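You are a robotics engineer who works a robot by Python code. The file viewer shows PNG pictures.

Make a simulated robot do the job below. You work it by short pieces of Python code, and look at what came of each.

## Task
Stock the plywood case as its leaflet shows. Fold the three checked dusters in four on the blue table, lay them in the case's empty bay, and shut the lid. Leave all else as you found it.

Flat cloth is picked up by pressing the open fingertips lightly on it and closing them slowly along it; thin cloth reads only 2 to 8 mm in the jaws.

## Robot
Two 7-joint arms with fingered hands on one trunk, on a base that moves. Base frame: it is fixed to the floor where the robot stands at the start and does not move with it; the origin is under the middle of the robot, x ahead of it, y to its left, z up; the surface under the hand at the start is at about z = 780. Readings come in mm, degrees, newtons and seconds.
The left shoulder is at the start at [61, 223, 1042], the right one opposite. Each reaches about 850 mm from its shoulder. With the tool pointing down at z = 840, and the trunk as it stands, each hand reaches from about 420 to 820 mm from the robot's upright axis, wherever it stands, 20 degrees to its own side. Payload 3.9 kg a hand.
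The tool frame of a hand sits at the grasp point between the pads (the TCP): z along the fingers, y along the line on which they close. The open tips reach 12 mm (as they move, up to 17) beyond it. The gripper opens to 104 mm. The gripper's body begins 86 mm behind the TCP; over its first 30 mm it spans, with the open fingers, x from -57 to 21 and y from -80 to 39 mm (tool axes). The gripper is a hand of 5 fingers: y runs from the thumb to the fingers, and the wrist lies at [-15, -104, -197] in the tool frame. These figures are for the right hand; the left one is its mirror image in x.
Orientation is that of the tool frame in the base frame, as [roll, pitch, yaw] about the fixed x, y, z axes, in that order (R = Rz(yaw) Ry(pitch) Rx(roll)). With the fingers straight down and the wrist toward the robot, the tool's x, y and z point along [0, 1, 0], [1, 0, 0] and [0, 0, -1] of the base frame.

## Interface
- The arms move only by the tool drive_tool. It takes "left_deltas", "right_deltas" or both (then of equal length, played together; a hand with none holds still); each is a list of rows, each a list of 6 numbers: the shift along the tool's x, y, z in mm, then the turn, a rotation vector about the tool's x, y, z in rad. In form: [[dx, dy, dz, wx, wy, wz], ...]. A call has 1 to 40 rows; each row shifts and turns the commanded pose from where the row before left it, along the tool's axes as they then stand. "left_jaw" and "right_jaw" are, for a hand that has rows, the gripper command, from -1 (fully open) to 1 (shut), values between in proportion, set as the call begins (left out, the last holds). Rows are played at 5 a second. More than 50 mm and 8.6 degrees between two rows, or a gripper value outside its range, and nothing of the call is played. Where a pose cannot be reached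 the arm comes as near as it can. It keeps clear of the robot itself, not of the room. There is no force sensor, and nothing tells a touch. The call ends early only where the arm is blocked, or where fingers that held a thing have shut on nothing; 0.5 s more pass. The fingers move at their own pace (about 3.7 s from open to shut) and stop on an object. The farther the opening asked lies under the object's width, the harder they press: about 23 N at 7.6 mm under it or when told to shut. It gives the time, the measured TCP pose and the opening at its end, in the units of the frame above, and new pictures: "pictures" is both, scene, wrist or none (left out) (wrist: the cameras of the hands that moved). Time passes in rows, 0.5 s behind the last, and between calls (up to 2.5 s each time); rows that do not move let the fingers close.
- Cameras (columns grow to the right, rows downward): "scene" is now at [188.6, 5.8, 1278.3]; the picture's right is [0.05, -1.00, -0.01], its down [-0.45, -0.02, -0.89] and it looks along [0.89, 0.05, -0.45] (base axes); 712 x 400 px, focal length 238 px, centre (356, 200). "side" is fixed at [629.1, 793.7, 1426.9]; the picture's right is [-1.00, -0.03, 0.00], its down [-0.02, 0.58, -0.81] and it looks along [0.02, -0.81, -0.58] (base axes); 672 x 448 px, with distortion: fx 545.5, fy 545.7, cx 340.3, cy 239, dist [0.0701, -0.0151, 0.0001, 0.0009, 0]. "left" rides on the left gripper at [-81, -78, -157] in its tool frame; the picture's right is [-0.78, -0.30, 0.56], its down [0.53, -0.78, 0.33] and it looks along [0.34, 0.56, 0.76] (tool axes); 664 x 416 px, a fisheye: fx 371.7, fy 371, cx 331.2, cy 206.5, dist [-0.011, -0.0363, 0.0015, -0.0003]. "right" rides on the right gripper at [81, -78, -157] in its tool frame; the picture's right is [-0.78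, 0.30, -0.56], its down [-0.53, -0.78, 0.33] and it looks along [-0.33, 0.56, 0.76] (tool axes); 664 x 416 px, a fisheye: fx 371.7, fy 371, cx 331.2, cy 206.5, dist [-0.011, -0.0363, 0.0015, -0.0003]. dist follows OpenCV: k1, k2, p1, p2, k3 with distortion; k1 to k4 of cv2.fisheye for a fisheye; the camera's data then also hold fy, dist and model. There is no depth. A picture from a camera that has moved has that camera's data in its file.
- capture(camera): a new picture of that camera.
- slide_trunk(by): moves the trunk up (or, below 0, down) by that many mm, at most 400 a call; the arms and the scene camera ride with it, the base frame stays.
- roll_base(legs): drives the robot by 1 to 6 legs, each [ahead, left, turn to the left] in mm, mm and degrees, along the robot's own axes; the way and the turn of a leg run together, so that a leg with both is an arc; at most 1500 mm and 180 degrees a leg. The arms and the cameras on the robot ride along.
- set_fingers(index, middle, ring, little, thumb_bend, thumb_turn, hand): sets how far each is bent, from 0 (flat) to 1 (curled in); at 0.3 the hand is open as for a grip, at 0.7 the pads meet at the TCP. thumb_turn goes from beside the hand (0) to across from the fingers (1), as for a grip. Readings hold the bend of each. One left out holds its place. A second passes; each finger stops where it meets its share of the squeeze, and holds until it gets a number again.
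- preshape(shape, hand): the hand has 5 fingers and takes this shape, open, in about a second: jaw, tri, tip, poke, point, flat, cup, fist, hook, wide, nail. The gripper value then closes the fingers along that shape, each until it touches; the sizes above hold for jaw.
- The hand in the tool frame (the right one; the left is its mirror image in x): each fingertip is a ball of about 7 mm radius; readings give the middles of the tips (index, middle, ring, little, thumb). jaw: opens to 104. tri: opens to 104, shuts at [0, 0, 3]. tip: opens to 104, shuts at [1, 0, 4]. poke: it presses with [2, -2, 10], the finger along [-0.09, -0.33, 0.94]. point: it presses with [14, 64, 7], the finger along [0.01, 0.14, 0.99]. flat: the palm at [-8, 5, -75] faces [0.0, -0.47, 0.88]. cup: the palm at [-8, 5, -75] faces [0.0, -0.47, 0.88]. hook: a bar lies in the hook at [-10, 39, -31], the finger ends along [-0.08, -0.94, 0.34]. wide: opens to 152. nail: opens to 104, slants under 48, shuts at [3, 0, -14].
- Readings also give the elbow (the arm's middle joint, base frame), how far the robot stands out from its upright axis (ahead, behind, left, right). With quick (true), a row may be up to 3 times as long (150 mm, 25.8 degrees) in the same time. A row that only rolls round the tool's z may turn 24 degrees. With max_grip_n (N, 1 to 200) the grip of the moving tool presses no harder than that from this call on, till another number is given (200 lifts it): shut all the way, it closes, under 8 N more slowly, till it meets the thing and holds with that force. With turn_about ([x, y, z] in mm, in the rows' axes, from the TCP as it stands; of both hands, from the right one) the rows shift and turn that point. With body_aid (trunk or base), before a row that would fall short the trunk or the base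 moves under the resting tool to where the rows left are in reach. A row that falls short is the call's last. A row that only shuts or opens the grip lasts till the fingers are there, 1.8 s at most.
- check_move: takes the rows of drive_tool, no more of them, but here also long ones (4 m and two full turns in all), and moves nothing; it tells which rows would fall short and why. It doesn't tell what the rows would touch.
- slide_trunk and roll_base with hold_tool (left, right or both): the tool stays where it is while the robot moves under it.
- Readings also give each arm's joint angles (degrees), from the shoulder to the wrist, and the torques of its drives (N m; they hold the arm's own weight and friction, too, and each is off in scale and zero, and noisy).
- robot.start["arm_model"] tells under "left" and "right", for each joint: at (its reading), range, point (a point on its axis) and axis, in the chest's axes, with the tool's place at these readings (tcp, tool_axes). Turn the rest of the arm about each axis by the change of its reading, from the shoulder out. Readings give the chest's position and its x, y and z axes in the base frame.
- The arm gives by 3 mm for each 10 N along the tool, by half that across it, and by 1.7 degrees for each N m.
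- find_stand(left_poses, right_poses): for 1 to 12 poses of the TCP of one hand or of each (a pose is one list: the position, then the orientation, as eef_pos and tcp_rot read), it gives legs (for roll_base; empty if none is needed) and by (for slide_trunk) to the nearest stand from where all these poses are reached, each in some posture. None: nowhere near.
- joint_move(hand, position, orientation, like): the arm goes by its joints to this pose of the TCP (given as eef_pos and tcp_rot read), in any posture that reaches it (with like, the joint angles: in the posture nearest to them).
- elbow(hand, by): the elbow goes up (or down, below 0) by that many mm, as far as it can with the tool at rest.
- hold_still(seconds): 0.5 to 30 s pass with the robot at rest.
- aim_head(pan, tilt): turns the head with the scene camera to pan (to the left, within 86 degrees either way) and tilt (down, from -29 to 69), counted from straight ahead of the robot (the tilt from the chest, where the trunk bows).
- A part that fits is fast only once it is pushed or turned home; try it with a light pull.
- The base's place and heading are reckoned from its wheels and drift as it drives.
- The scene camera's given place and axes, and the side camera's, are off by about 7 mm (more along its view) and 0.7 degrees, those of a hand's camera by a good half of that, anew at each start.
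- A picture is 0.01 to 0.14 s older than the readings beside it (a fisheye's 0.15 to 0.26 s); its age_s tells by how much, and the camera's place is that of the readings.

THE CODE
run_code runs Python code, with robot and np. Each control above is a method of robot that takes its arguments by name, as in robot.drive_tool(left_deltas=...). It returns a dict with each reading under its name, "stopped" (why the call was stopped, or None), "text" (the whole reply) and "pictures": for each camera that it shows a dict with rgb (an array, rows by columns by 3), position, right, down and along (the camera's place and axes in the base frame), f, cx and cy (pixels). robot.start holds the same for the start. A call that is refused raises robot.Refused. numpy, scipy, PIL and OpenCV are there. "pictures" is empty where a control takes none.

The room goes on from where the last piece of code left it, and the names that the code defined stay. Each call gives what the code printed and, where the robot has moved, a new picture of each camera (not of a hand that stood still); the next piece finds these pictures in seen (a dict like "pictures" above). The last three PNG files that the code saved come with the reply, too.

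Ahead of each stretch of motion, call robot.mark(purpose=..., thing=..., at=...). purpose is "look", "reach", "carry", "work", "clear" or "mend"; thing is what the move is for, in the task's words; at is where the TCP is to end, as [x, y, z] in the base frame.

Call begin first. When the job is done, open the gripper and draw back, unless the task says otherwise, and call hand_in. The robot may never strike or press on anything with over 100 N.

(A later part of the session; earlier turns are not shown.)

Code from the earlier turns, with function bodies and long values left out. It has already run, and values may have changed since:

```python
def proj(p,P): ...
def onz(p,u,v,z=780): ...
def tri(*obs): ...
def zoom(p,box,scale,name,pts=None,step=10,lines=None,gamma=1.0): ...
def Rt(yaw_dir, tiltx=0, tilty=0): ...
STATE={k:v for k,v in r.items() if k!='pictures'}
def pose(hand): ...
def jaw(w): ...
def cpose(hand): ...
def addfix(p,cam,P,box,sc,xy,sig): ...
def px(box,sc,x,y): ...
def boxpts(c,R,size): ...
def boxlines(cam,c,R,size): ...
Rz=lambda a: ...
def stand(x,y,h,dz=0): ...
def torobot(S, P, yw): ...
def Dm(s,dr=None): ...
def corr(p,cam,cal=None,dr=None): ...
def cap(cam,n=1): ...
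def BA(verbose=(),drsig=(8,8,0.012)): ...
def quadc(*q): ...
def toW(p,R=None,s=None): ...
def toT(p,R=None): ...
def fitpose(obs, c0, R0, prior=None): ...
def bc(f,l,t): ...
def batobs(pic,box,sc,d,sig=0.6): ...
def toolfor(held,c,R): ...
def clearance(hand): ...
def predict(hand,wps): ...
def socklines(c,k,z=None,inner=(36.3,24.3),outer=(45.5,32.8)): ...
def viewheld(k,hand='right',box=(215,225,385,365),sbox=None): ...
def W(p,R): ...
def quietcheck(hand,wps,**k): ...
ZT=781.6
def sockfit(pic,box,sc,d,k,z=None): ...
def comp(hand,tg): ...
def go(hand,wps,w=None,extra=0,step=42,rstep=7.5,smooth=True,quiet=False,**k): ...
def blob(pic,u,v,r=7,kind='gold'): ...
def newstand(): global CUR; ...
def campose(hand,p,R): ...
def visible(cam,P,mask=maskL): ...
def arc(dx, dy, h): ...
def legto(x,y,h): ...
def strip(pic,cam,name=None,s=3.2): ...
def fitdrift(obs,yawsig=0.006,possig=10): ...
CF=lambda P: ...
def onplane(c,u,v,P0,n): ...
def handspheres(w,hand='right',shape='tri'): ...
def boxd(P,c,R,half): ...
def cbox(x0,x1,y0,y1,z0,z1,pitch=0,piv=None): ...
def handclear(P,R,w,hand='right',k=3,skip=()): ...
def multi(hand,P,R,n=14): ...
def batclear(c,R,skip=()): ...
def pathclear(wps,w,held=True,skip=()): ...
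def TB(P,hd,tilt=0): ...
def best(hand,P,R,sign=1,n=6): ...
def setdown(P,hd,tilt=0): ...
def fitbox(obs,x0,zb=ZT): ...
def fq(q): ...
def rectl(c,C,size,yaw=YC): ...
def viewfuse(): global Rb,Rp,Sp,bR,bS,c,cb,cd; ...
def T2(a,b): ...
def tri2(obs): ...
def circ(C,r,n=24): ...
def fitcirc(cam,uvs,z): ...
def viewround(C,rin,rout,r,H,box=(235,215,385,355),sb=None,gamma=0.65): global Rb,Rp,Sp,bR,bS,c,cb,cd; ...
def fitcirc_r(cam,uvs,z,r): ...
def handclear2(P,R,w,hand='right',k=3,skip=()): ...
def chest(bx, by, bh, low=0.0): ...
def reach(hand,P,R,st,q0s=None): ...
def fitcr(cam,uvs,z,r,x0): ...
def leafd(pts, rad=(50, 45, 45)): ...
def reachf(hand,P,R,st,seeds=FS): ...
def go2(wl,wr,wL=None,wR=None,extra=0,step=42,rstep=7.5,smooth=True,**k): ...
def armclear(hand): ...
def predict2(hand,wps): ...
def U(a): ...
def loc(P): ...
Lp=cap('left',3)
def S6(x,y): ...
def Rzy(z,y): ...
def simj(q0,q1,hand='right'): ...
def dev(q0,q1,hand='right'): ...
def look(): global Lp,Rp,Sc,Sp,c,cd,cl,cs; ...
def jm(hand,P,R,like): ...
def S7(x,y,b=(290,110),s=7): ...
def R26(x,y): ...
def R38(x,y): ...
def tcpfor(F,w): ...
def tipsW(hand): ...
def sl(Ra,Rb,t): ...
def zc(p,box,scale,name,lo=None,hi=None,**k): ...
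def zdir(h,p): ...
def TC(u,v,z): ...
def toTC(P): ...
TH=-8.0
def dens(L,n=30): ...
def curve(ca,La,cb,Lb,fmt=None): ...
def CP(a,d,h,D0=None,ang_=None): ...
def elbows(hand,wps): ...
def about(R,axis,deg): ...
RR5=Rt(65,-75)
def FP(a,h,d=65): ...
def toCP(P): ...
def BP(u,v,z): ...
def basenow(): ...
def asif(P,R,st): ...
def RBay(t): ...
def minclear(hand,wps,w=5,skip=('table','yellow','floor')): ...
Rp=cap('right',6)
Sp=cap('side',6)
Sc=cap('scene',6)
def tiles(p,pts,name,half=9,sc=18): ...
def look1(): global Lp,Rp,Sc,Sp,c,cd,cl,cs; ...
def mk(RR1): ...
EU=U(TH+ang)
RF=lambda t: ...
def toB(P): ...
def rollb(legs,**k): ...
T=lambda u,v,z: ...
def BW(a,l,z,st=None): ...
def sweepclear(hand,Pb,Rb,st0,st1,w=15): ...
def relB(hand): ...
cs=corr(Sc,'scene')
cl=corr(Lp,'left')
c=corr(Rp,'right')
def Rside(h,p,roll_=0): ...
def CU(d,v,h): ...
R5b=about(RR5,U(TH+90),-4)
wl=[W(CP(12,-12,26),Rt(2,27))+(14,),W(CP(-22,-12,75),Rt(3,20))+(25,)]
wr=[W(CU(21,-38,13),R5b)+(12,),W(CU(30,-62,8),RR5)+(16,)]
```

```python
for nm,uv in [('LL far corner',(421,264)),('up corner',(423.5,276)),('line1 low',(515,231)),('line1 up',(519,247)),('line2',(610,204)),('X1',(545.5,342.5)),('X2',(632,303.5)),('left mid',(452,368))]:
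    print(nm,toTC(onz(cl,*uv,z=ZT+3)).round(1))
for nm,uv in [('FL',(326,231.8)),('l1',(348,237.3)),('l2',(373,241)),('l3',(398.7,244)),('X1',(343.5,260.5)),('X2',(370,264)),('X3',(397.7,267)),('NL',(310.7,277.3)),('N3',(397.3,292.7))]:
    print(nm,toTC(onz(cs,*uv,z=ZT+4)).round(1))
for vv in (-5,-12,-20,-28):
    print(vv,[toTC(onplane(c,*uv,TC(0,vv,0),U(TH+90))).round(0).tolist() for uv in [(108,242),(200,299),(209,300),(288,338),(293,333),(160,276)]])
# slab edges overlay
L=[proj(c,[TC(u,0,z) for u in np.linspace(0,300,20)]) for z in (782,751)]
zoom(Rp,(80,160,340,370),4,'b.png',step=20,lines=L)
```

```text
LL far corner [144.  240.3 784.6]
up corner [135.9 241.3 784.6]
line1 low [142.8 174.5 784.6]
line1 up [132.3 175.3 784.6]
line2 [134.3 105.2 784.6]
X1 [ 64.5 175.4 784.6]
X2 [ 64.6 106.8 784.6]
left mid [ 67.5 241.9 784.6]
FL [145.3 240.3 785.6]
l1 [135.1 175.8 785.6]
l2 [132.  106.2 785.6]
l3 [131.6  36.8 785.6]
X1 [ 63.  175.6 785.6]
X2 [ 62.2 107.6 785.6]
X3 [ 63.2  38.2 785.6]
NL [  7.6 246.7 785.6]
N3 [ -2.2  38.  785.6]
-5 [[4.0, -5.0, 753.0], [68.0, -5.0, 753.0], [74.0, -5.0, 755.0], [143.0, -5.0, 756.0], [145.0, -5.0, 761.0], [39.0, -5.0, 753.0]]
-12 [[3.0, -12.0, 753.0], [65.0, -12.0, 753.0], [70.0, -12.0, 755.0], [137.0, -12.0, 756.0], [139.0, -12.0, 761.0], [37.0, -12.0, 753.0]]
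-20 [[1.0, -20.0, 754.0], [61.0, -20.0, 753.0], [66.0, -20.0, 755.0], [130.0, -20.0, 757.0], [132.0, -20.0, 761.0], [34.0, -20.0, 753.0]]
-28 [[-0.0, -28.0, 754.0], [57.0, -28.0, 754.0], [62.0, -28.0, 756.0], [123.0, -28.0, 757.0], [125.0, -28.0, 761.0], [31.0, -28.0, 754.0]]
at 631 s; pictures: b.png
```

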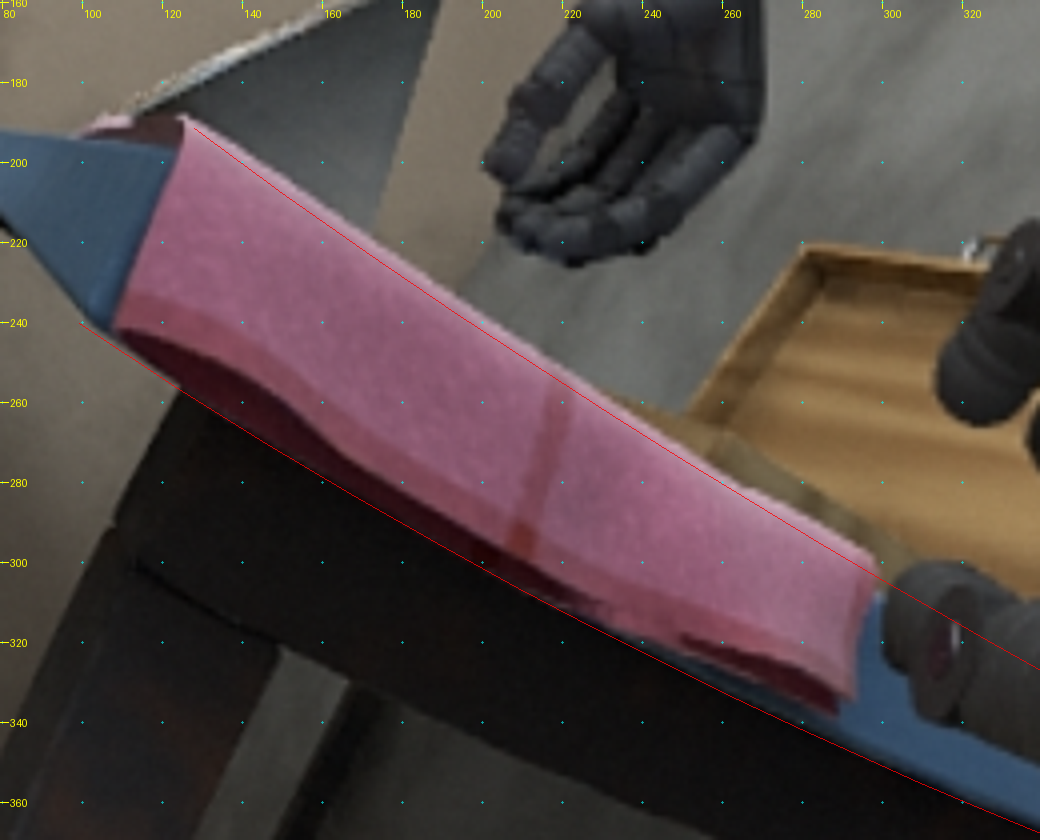

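```python
uG=68
for (v,z,w) in [(-52,772,57),(-3,774,57),(-6,782,45),(-9,788,28),(-12.5,792,10),(-12.5,792,2)]:
    P=TC(uG,v,z)
    print(v,z,w,[toTC(P+RR5@np.array(t)).round(0).tolist() for t in ([6,7+w/2,4],[-11,7+w/2,4],[0,-8-w/2,3])])
wl=[W(np.array([330,-75,905.]),Rt(4,14)),W(np.array([285,-20,915.]),Rt(4,8)),W(np.array([248,72,955.]),Rt(5,0))]
print(quietcheck('left',wl)); print(minclear('left',wl,17))
wl2=[W(np.array([285,-20,915.]),Rt(4,8)),W(np.array([248,72,955.]),Rt(5,0))]
print(quietcheck('left',wl2)); print(minclear('left',wl2,17))
```

```text
-52 772 57 [[66.0, -38.0, 805.0], [82.0, -43.0, 805.0], [66.0, -58.0, 736.0]]
-3 774 57 [[66.0, 11.0, 807.0], [82.0, 6.0, 807.0], [66.0, -9.0, 738.0]]
-6 782 45 [[66.0, 7.0, 809.0], [82.0, 2.0, 809.0], [67.0, -11.0, 752.0]]
-9 788 28 [[65.0, 2.0, 807.0], [81.0, -3.0, 807.0], [67.0, -12.0, 766.0]]
-12.5 792 10 [[64.0, -4.0, 803.0], [81.0, -9.0, 803.0], [68.0, -13.0, 779.0]]
-12.5 792 2 [[64.0, -5.0, 799.0], [80.0, -10.0, 799.0], [68.0, -12.0, 783.0]]
every row is in reach
[('leaf', 49.6), ('front', 128.9), ('right', 128.9), ('div', 253.7), ('peg', 314.4)]
every row is in reach
[('leaf', 46.8), ('front', 128.6), ('right', 128.6), ('div', 253.2), ('peg', 314.0)]
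at 631 s; pictures: scene, side
```

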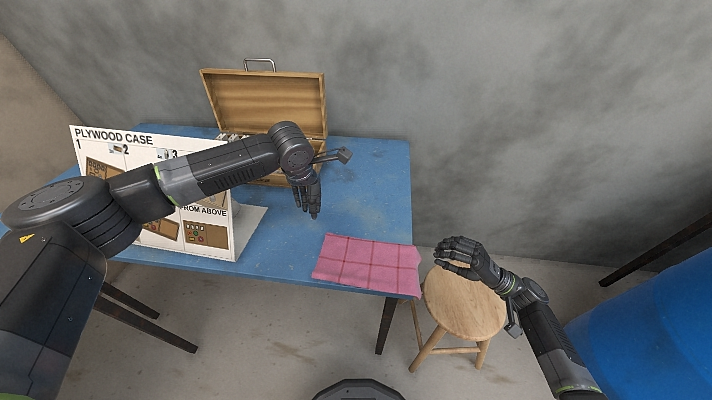

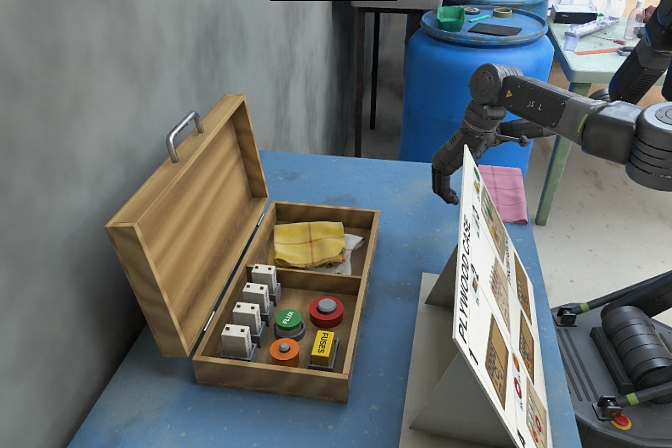

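```python
robot.mark(purpose='reach',thing='pink duster',at=[float(x) for x in TC(uG,-3,774)])
wl=[W(np.array([285,-20,915.]),Rt(4,8))+(30,),W(np.array([248,72,955.]),Rt(5,0))+(25,)]
wr=[W(TC(uG,-54,772),RR5)+(30,),W(TC(uG,-3,774),RR5)+(12,)]
chk=go2(wl,wr,check=True);print(chk)
if chk.startswith('every'):
    go2(wl,wr,wR=57)
look1()
zoom(Sc,(300,200,520,330),5,'a.png',step=0)
zoom(Rp,(100,130,520,416),2.5,'b.png',step=20)
print(np.array([toTC(x) for x in tipsW('right')]).round(1))
```

```text
every row is in reach
left t 634.1 W [249.   71.8 955.5] w 17.4 rows 11 err [ 1.  -0.3  0.5] [ 0.1 -0.1  0.1] q [ 88  91 -77 137  65 -71  54]
right t 634.1 W [ 284.1 -415.2  774.3] w 56.8 rows 11 err [-1.1 -0.9  0.3] [0.  0.1 0.1] q [   3   20   -3   77  139  -75 -113]
[[ 65.7  10.1 807.1]
 [ 81.8   5.4 808. ]
 [ 96.2  -3.  808.8]
 [107.5 -18.1 814.1]
 [ 65.6 -10.5 738.1]]
at 634 s; pictures: scene, right, left, side, a.png, b.png
```

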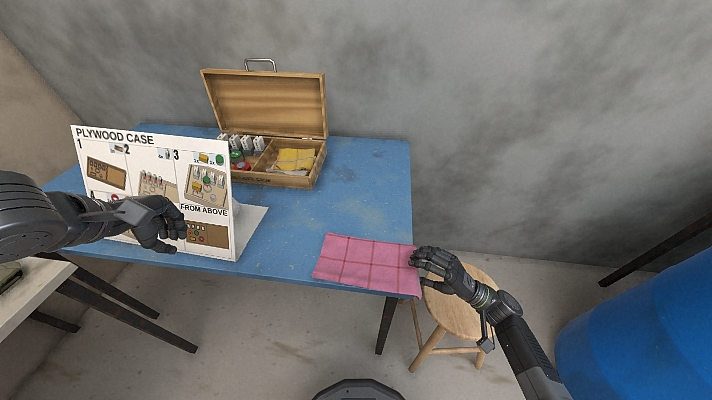

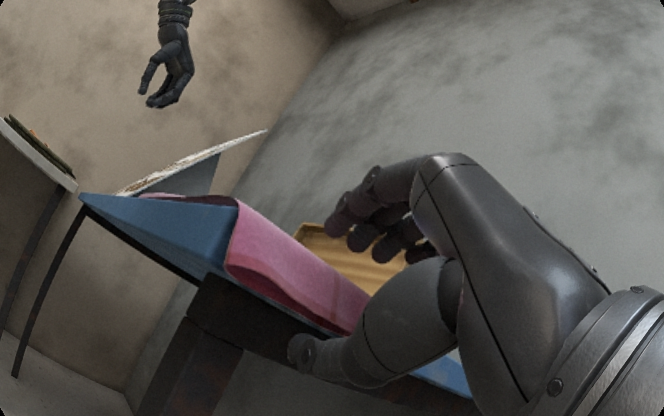

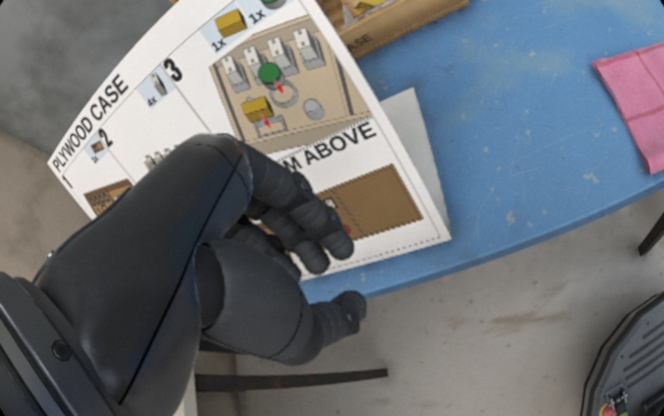

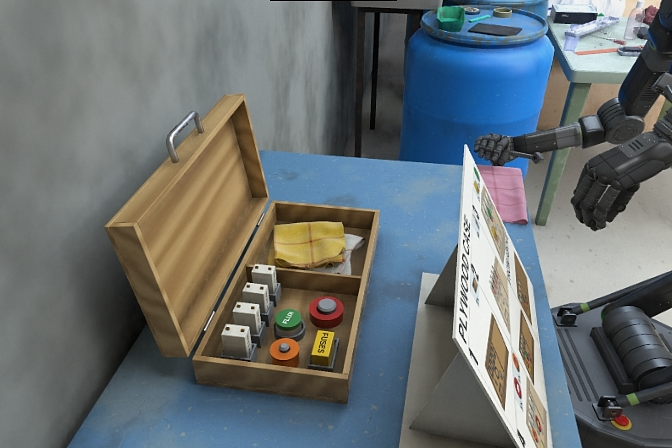

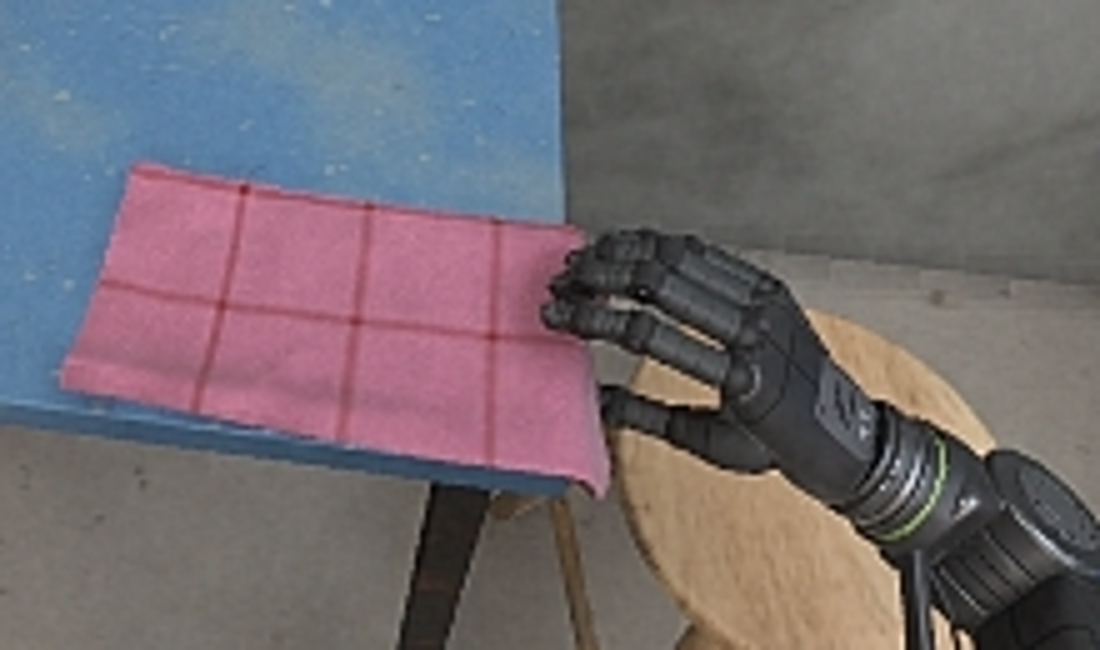

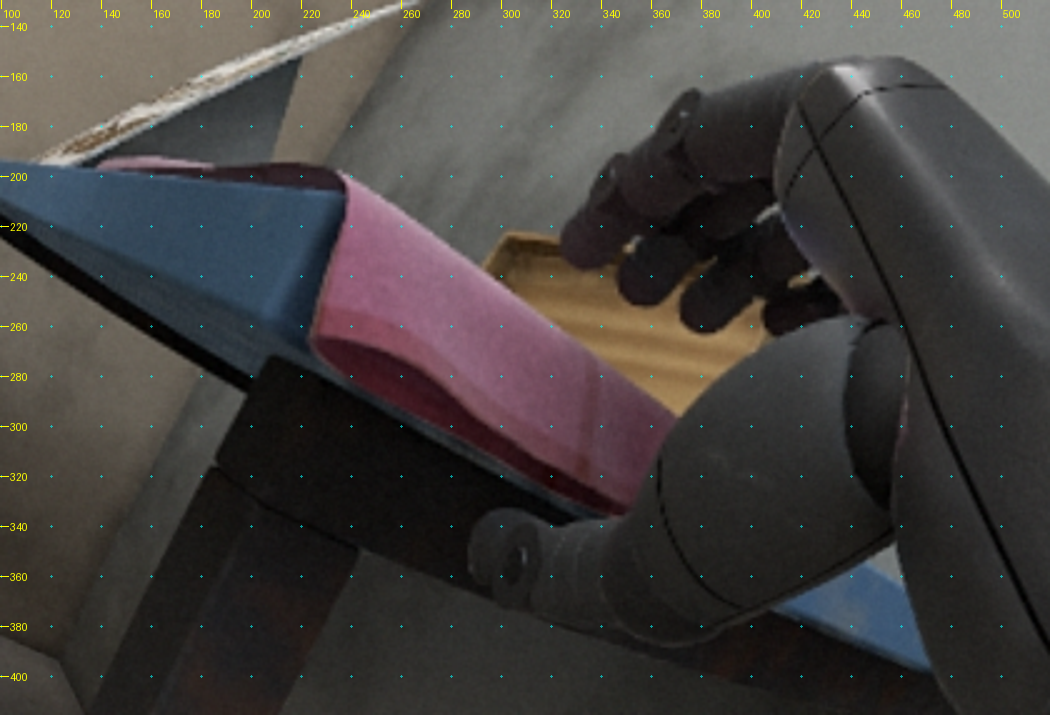

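```python
look()
zc(Rp,(270,270,370,360),10,'b.png',step=10,gamma=0.7)
for vv in (-2,-5,-8,-12,-16,-20,-28):
    print(vv,[toTC(onplane(c,*uv,TC(0,vv,0),U(TH+90))).round(1).tolist() for uv in [(326,326),(333,322),(224,269)]])
```

```text
-2 [[81.8, -2.0, 754.2], [85.4, -2.0, 758.1], [10.7, -2.0, 753.3]]
-5 [[78.8, -5.0, 754.0], [82.3, -5.0, 757.8], [9.1, -5.0, 753.0]]
-8 [[75.7, -8.0, 753.8], [79.2, -8.0, 757.5], [7.5, -8.0, 752.8]]
-12 [[71.7, -12.0, 753.5], [75.0, -12.0, 757.1], [5.4, -12.0, 752.6]]
-16 [[67.6, -16.0, 753.2], [70.8, -16.0, 756.7], [3.3, -16.0, 752.3]]
-20 [[63.5, -20.0, 752.9], [66.6, -20.0, 756.2], [1.2, -20.0, 752.0]]
-28 [[55.4, -28.0, 752.2], [58.3, -28.0, 755.4], [-3.0, -28.0, 751.4]]
at 634 s; pictures: b.png
```

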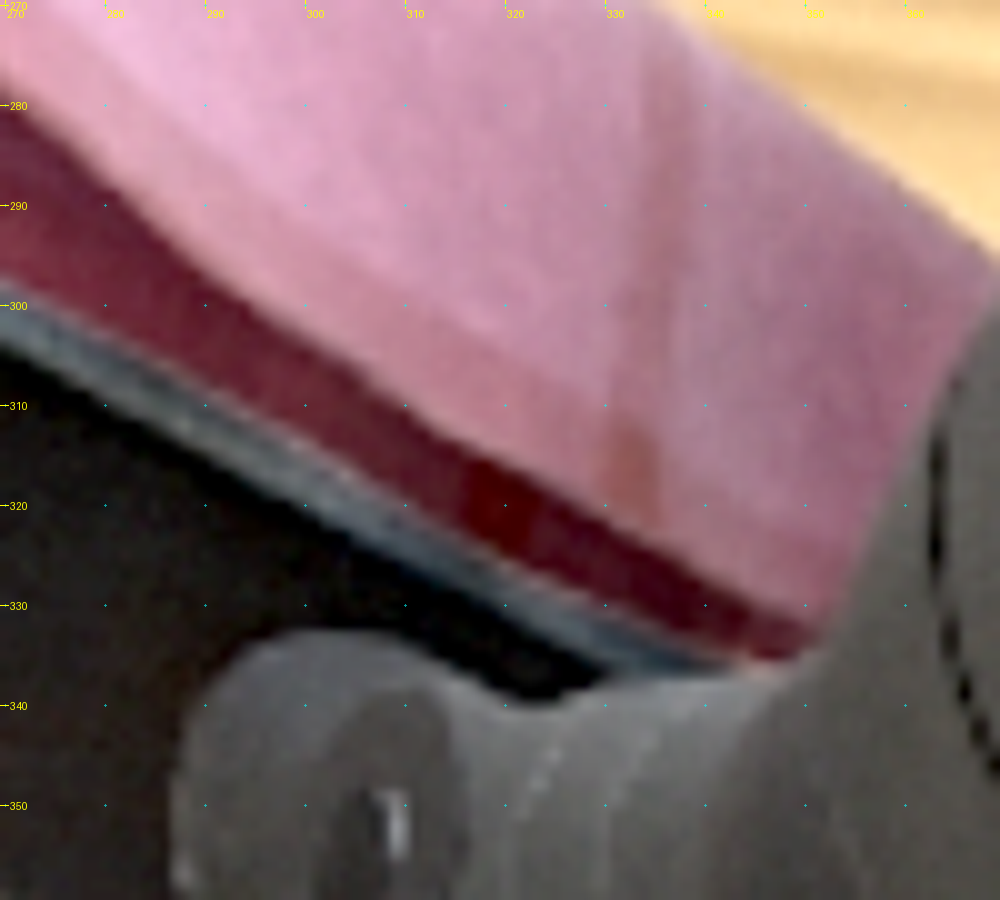

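```python
robot.mark(purpose='reach',thing='pink duster',at=[float(x) for x in TC(uG,-12.5,792)])
wr=[W(TC(uG,-6,782),RR5)+(4.3,),W(TC(uG,-9,788),RR5)+(2.3,),W(TC(uG,-12.5,792),RR5)+(1.8,)]
import inspect
go('right',wr,w=-10 if jaw(-10)<=1 else 0,extra=3,max_grip_n=16)
look()
zoom(Sc,(290,200,490,330),5,'a.png',step=10)
zoom(Rp,(100,130,520,416),2.5,'b.png',step=20)
print(np.array([toTC(x) for x in tipsW('right')]).round(1))
```

```text
right t 636.7 W [ 282.8 -424.3  792.5] [104.9, 0.0, 151.7] w 0.0 rows 11 err [-1.1 -0.6  0.5] [-0.1  0.1 -0. ] q [   2   21   -2   81  139  -74 -110]
[[ 63.3  -5.5 794.5]
 [ 78.8 -11.  792.1]
 [ 94.6 -20.  793.4]
 [105.  -37.  797.4]
 [ 67.3 -12.5 781.3]]
at 637 s; pictures: scene, right, side, a.png, b.png
```

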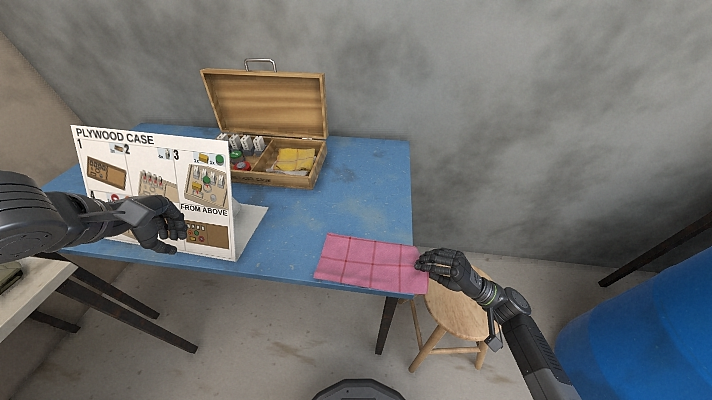

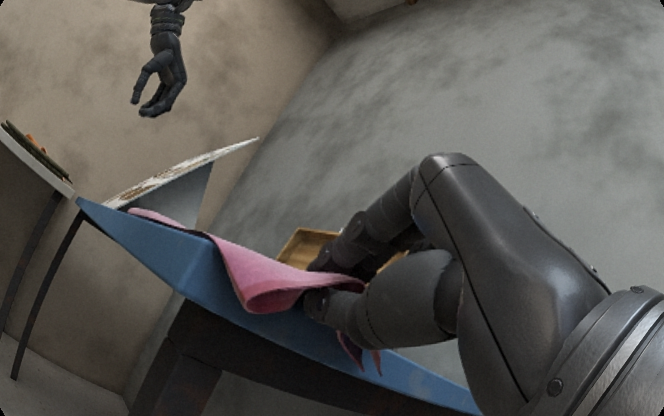

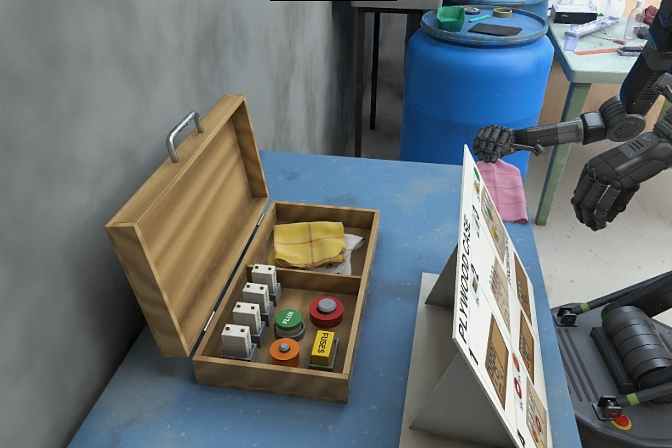

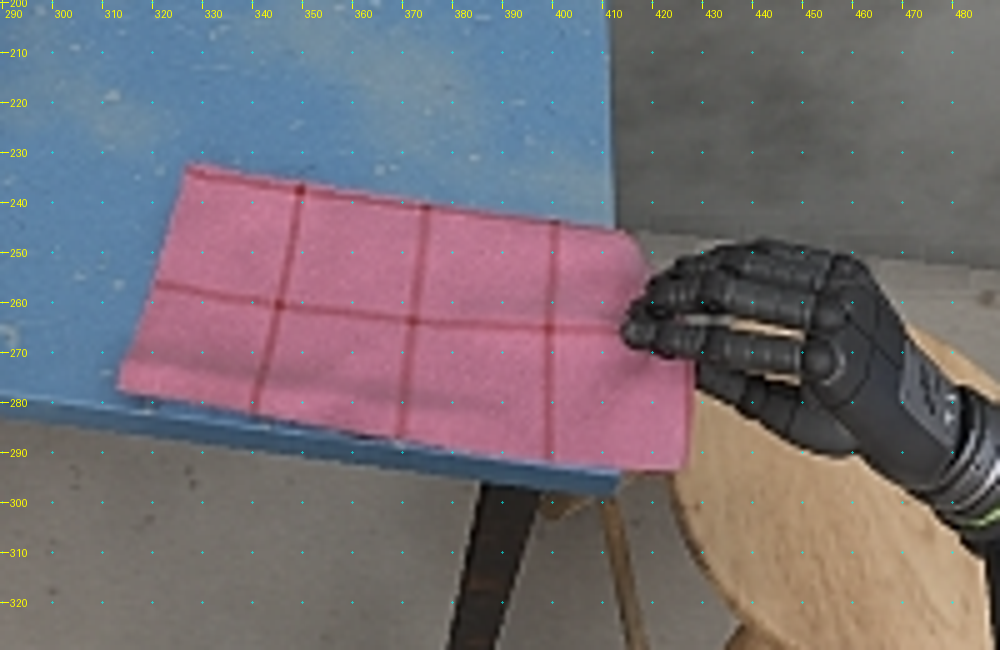

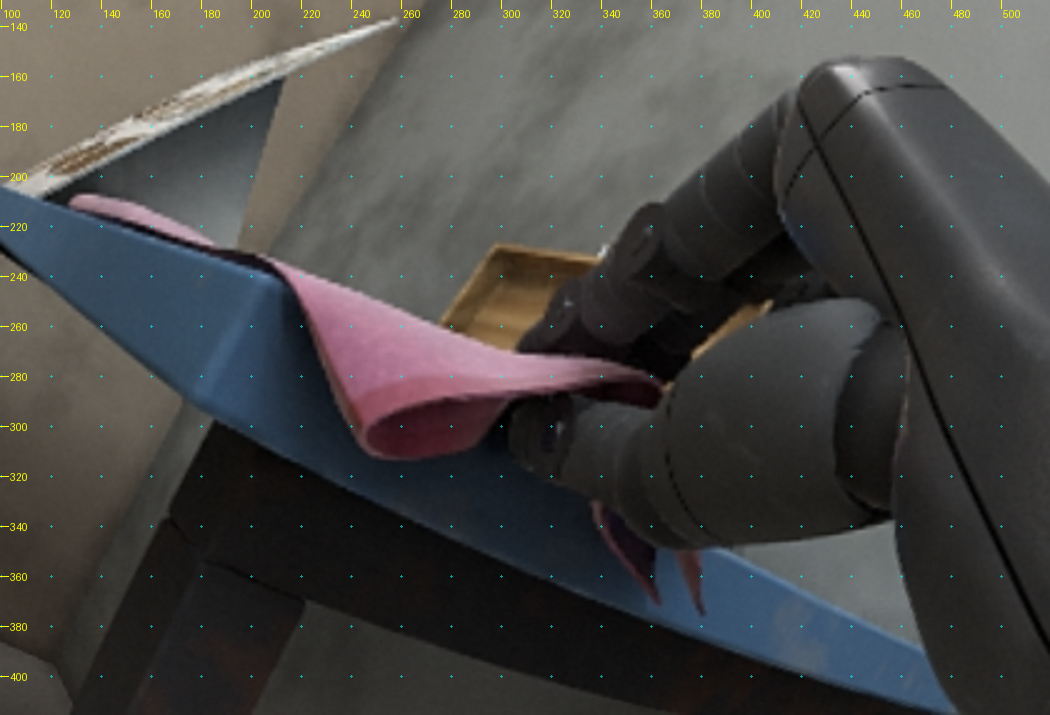

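```python
zoom(Sc,(300,220,440,310),8,'a.png',step=10)
for nm,uv in [('FL',(327.7,231.8)),('l1',(349.5,237.3)),('l2',(374.8,241)),('l3',(400.5,244)),('X0',(320.5,256.3)),('X1',(345.4,260.4)),('X2',(372,264)),('X3',(399.5,265)),('NL',(313,277.3)),('N3',(399.3,291.7))]:
    print(nm,toTC(onz(cs,*uv,z=ZT+4)).round(1))
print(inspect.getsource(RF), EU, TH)
```

```text
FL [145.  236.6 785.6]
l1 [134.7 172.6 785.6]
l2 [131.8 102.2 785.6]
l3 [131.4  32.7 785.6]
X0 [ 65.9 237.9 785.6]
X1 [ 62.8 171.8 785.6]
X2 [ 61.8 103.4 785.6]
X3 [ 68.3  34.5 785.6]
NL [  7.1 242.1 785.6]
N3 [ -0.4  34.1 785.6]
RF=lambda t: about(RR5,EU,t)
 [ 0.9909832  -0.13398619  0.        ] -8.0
at 637 s; pictures: a.png
```

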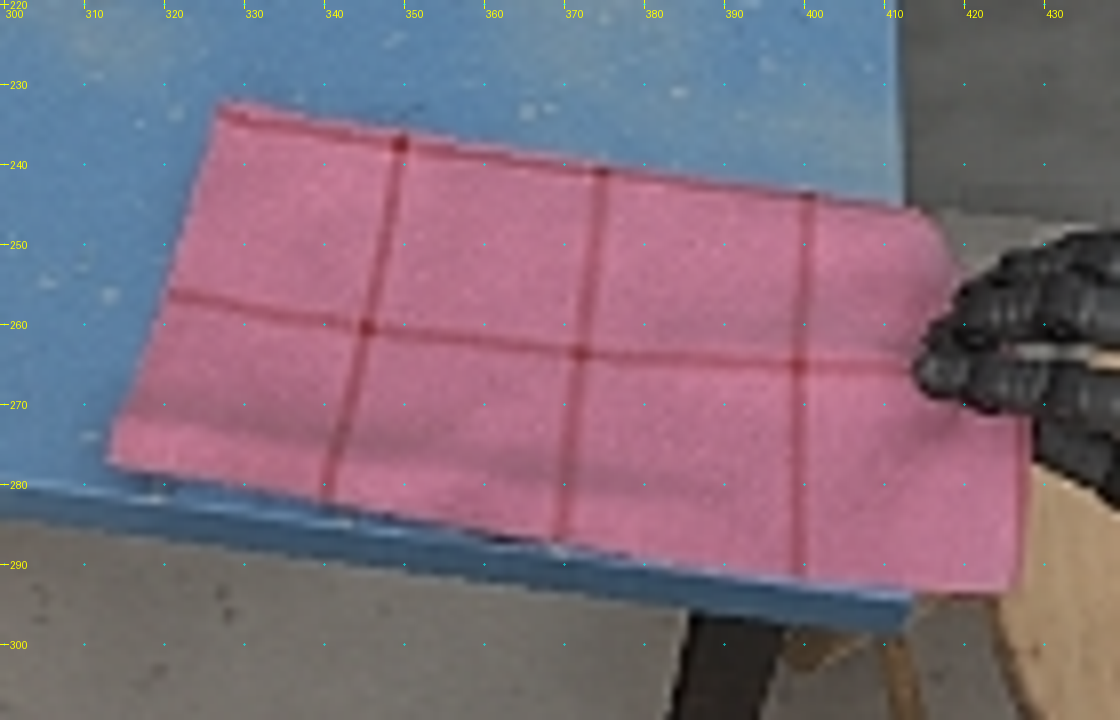

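```python
D0=np.array([141.,238.]); ang=-1.9; EU=U(TH+ang)
arc=[(200,60,-42),(140,103,-70),(119,97,-78),(87,76,-93),(65,68,-102),(46,46,-112)]
wr=[W(FP(a,h,65),RF(t))+(30,) for a,h,t in arc]
full=wr+[W(FP(a,h,65),RF(t))+(10,) for a,h,t in [(35,28,-116),(29,14,-119)]]
chk=quietcheck('right',full);print(chk,minclear('right',full,2))
if chk.startswith('every'):
    robot.mark(purpose='work',thing='pink duster',at=[float(x) for x in FP(29,14,65)])
    go('right',wr)
look()
zoom(Sc,(260,170,460,330),5,'a.png',step=10)
zoom(Rp,(0,0,664,416),1.5,'b.png',step=0)
zoom(Lp,(500,0,664,220),4,'c.png',step=0)
```

```text
every row is in reach [('leaf', 138.7), ('front', 199.1), ('right', 199.1), ('div', 311.3), ('peg', 373.7)]
right t 640.3 W [ 317.9 -219.9  832.5] [-142.0, 13.9, 172.7] w 0.0 rows 15 err [-1.2  0.1  0.5] [ 0.2 -0.  -0.2] q [  70   -1  -74   84   49 -101  -10]
at 641 s; pictures: scene, right, side, a.png, b.png, c.png
```

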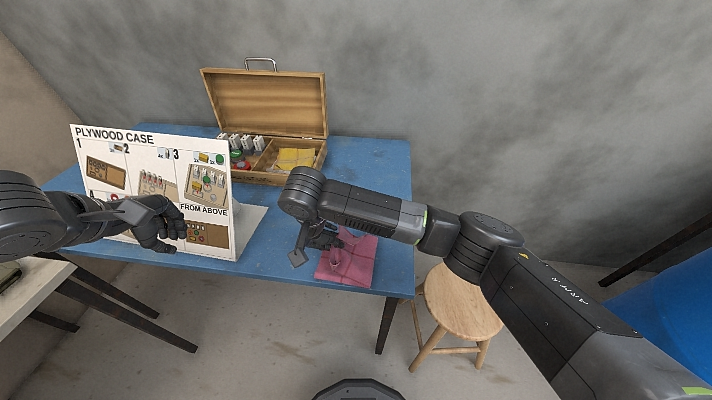

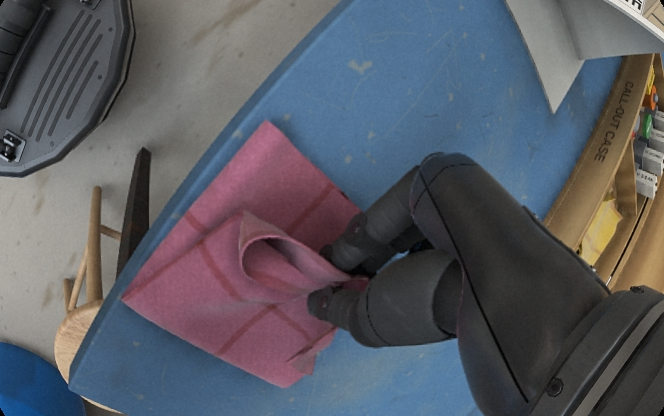

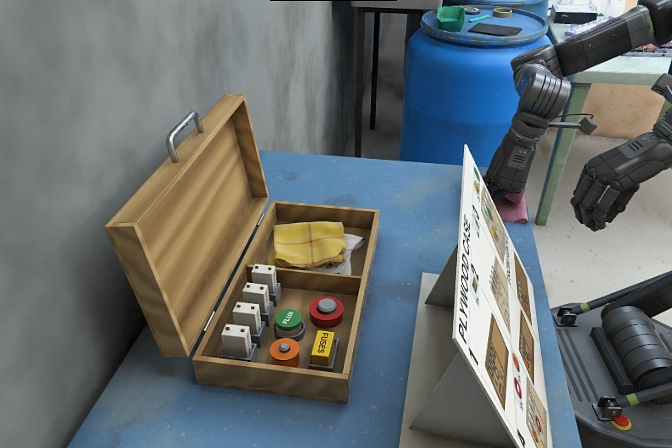

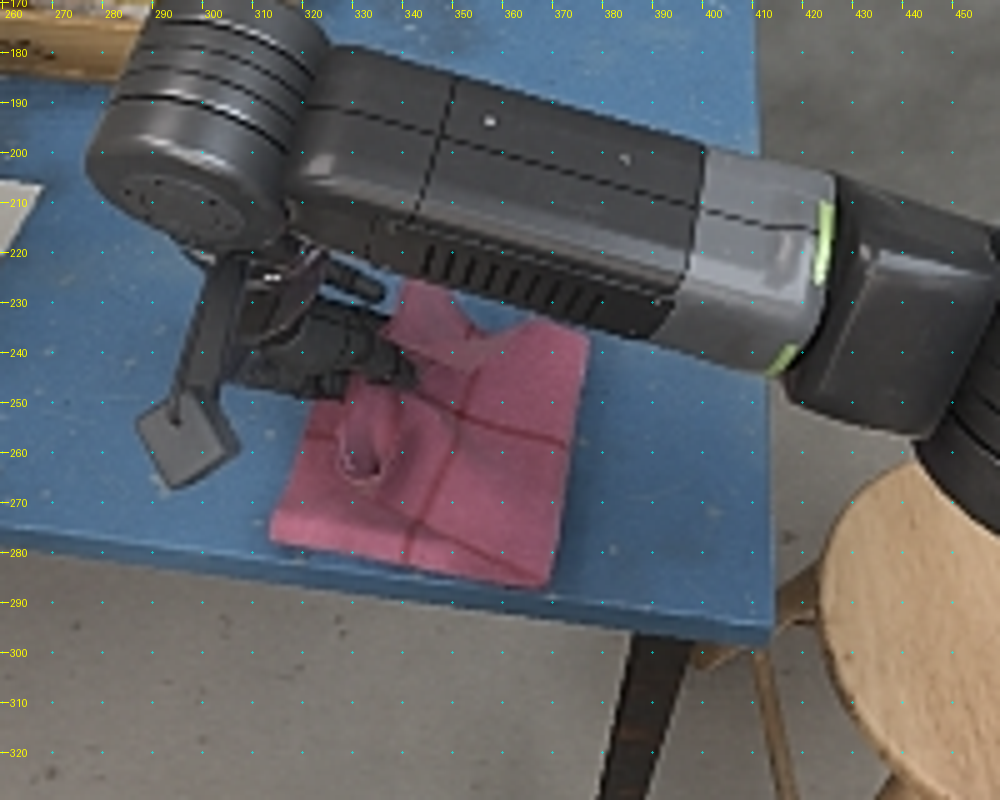

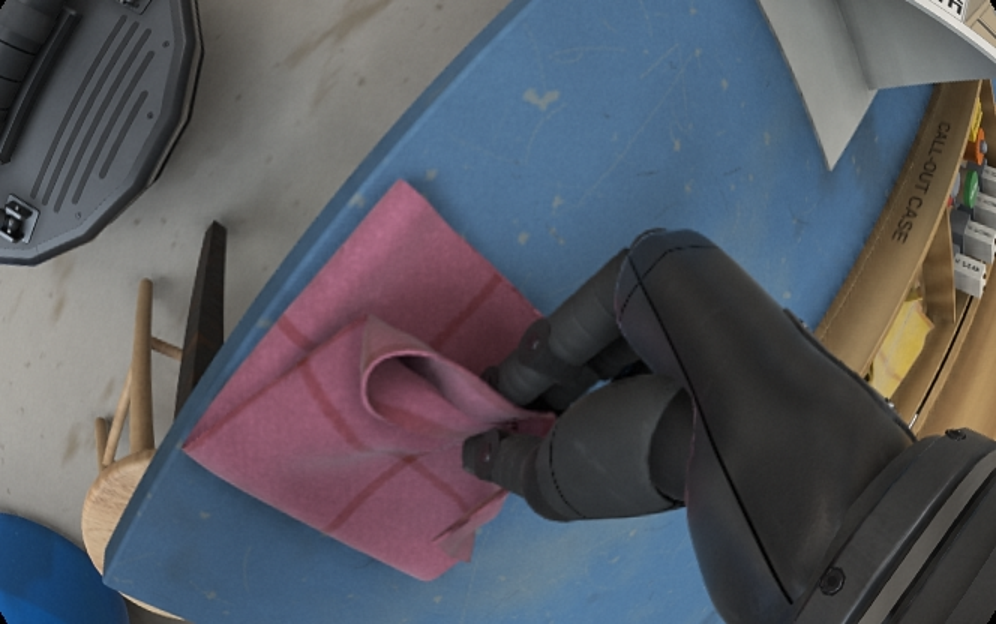

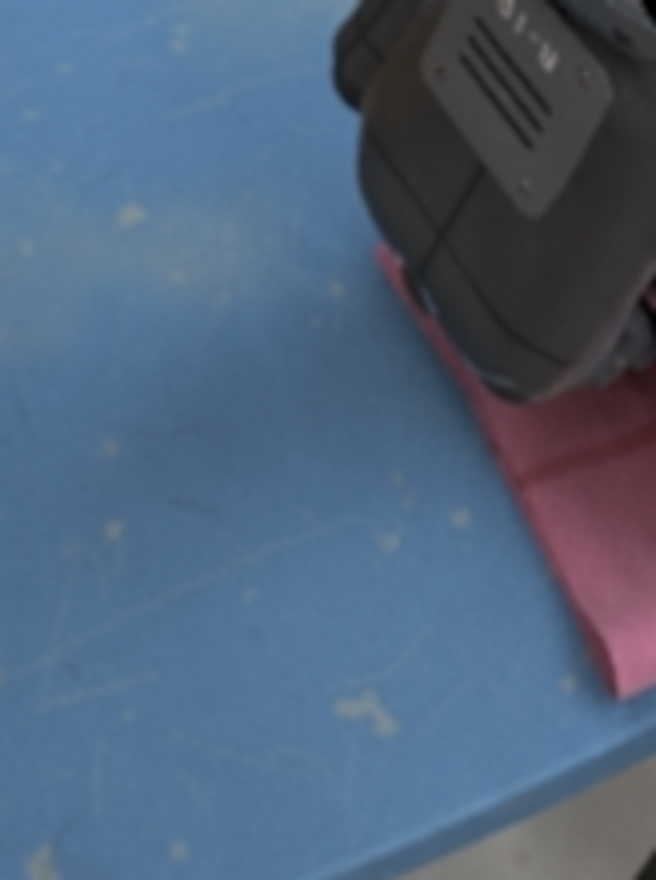

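```python
zc(Sc,(305,215,385,295),12,'a.png',step=10,gamma=0.8)
zc(Rp,(200,190,400,400),5,'b.png',step=20,gamma=0.8)
zc(Sp,(470,160,550,240),10,'c.png',step=10,gamma=0.8)
print(np.array([toTC(x) for x in tipsW('right')]).round(1), toTC(c['position']), toTC(cs['position']))
```

```text
[[ 71.  194.4 826.1]
 [ 86.2 193.6 828.2]
 [101.2 196.2 837.5]
 [112.4 205.9 851.4]
 [ 76.4 188.  835.8]] [-53.23778434 223.16430565 979.32337202] [-239.55744224   99.17150503 1330.79538626]
at 641 s; pictures: a.png, b.png, c.png
```

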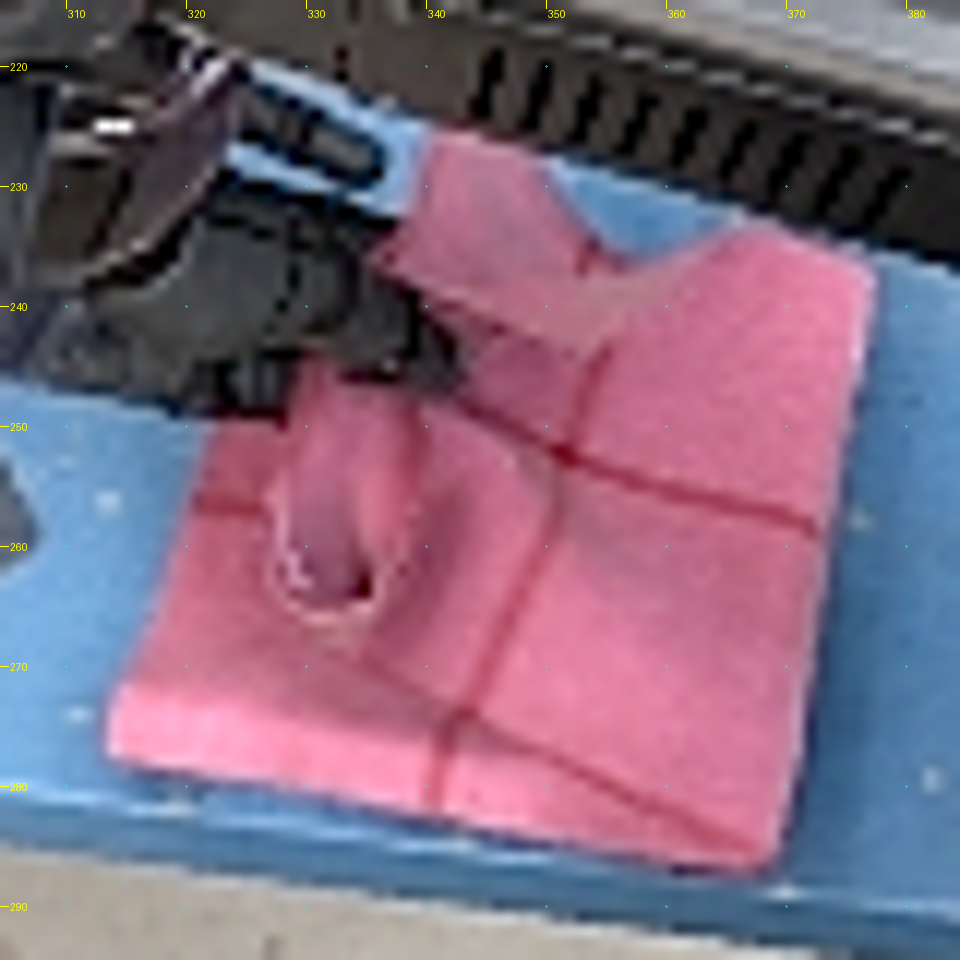

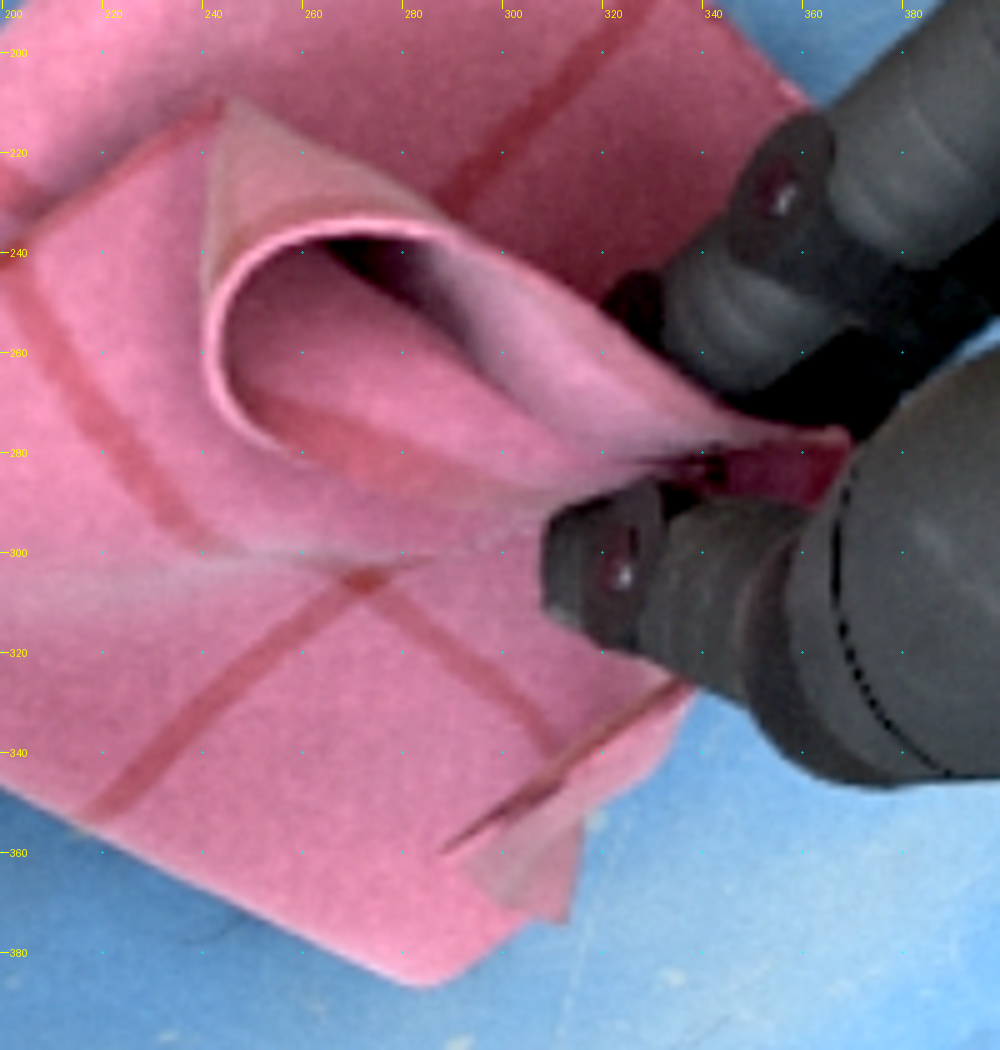

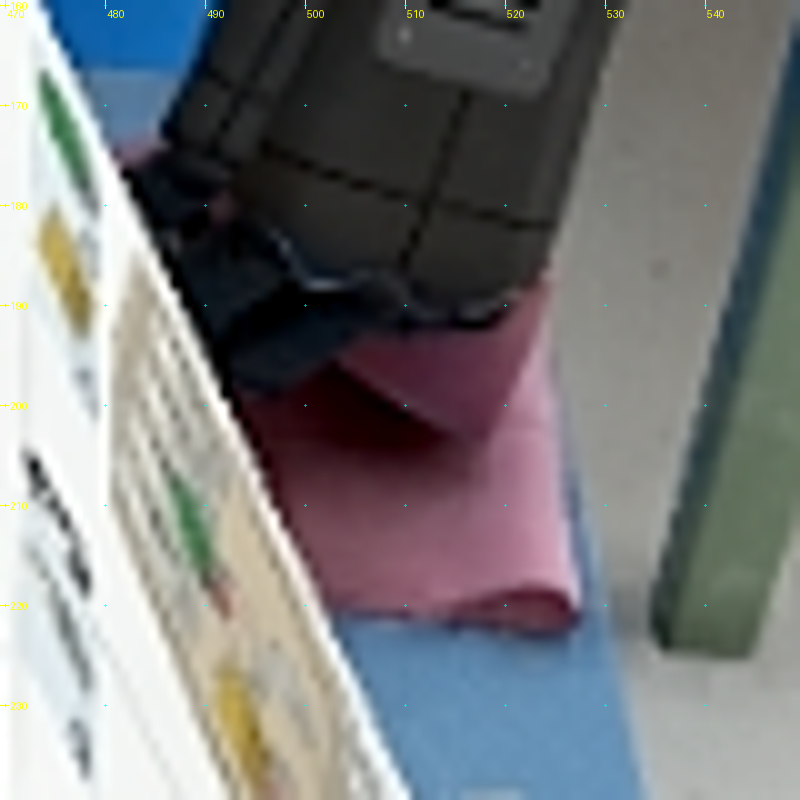

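```python
for nm,a,b in [('X',(272,305.5),(351.5,252.3)),('loop tip',(242,258),(332,266)),('bend',(243,209),(333,268)),('flap tip',(288,360),(354,243)),('flap tip2',(288,360),(336,236)),('far pt',(312,374),(350,228)),('far pt2',(312,374),(340,225)),('line end',(309,347),(353.5,235.5)),('crease far',(285,386),(377,237)),('crease near',(123,298),(368,286))]:
    X,r=tri((c,*a),(cs,*b)); print(nm,toTC(X).round(0),r)
# epipolar lines of right-cam points in the scene picture
L=[]
for a in [(288,360),(312,374),(337,324),(243,209),(242,258),(368,275)]:
    L.append(proj(cs,[onz(c,*a,z=z) for z in np.linspace(784,870,10)]))
zc(Sc,(305,215,385,295),12,'a.png',step=10,gamma=0.8,lines=L,pts=[l[0] for l in L])
```

```text
X [ 76. 158. 805.] [[1.5, 0.7], [0.0, 0.4]]
loop tip [  8. 189. 858.] [[-5.0, -3.9], [0.1, -1.1]]
bend [ 24. 196. 806.] [[3.7, 4.5], [-0.4, 1.2]]
flap tip [ 75. 151. 848.] [[3.0, 1.0], [0.2, 0.7]]
flap tip2 [ 37. 181. 904.] [[38.6, 15.8], [1.0, 6.4]]
far pt [ 90. 159. 867.] [[24.8, 7.5], [1.5, 5.3]]
far pt2 [ 65. 176. 898.] [[46.4, 15.7], [2.0, 8.5]]
line end [104. 155. 830.] [[9.9, 3.0], [0.7, 2.4]]
crease far [139.  98. 795.] [[-0.5, -0.2], [-0.0, -0.2]]
crease near [  1. 108. 790.] [[0.8, 1.1], [-0.1, 0.3]]
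at 641 s; pictures: a.png
```

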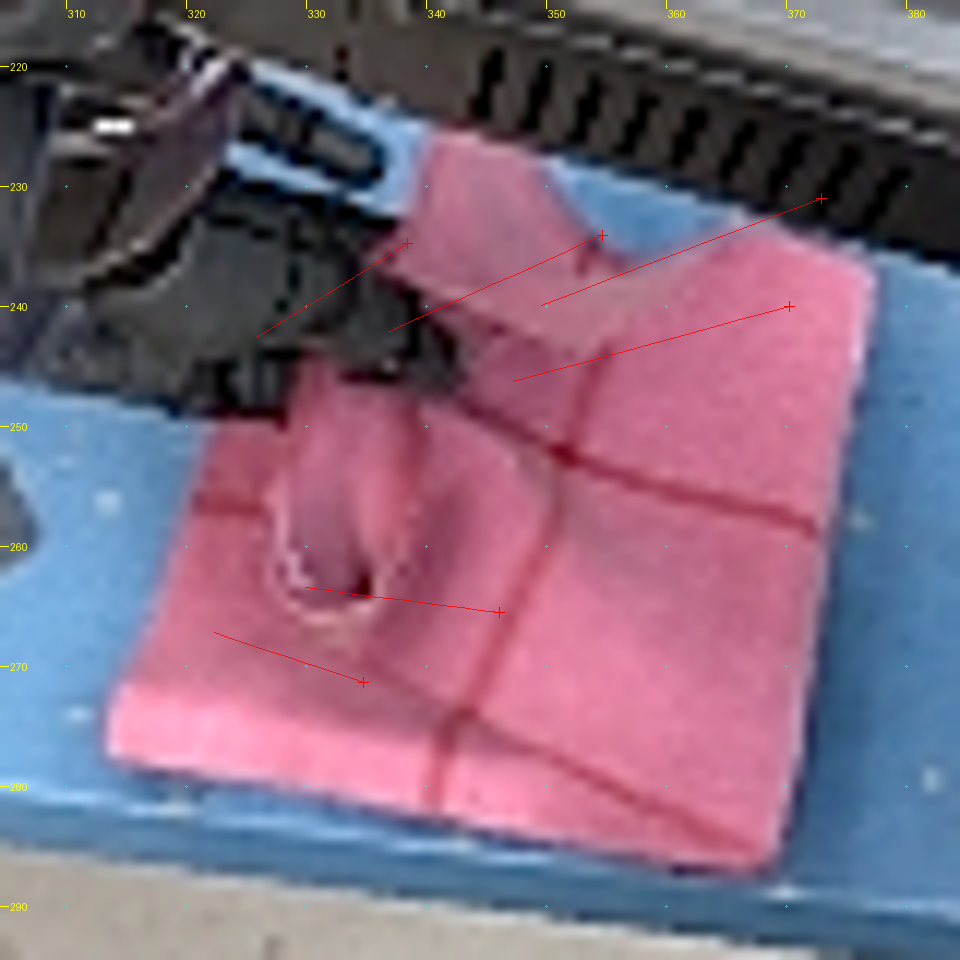

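```python
wr=[W(FP(a,h,65),RF(t))+(10,) for a,h,t in [(35,28,-116),(29,14,-119)]]
go('right',wr)
look()
zc(Sc,(300,215,390,295),11,'a.png',step=10,gamma=0.8)
zc(Rp,(100,100,420,416),3,'b.png',step=20,gamma=0.8)
zc(Sp,(470,160,550,240),10,'c.png',step=10,gamma=0.8)
print(np.array([toTC(x) for x in tipsW('right')]).round(1), toTC(c['position']), toTC(cs['position']))
```

```text
right t 643.0 W [ 319.6 -203.4  800.3] [-135.2, 13.1, 174.4] w 0.0 rows 4 err [-2.4 -0.1  0.3] [-0.1 -0.1 -0.2] q [ 74  -7 -85  72  54 -96  -9]
[[ 67.3 209.6 794.7]
 [ 84.8 209.2 797.5]
 [100.6 213.5 804.9]
 [111.9 224.7 817.6]
 [ 74.  201.4 804.1]] [-52.76870547 257.41304232 943.81385783] [-239.92869201  100.0132188  1331.59710442]
at 643 s; pictures: scene, right, side, a.png, b.png, c.png
```

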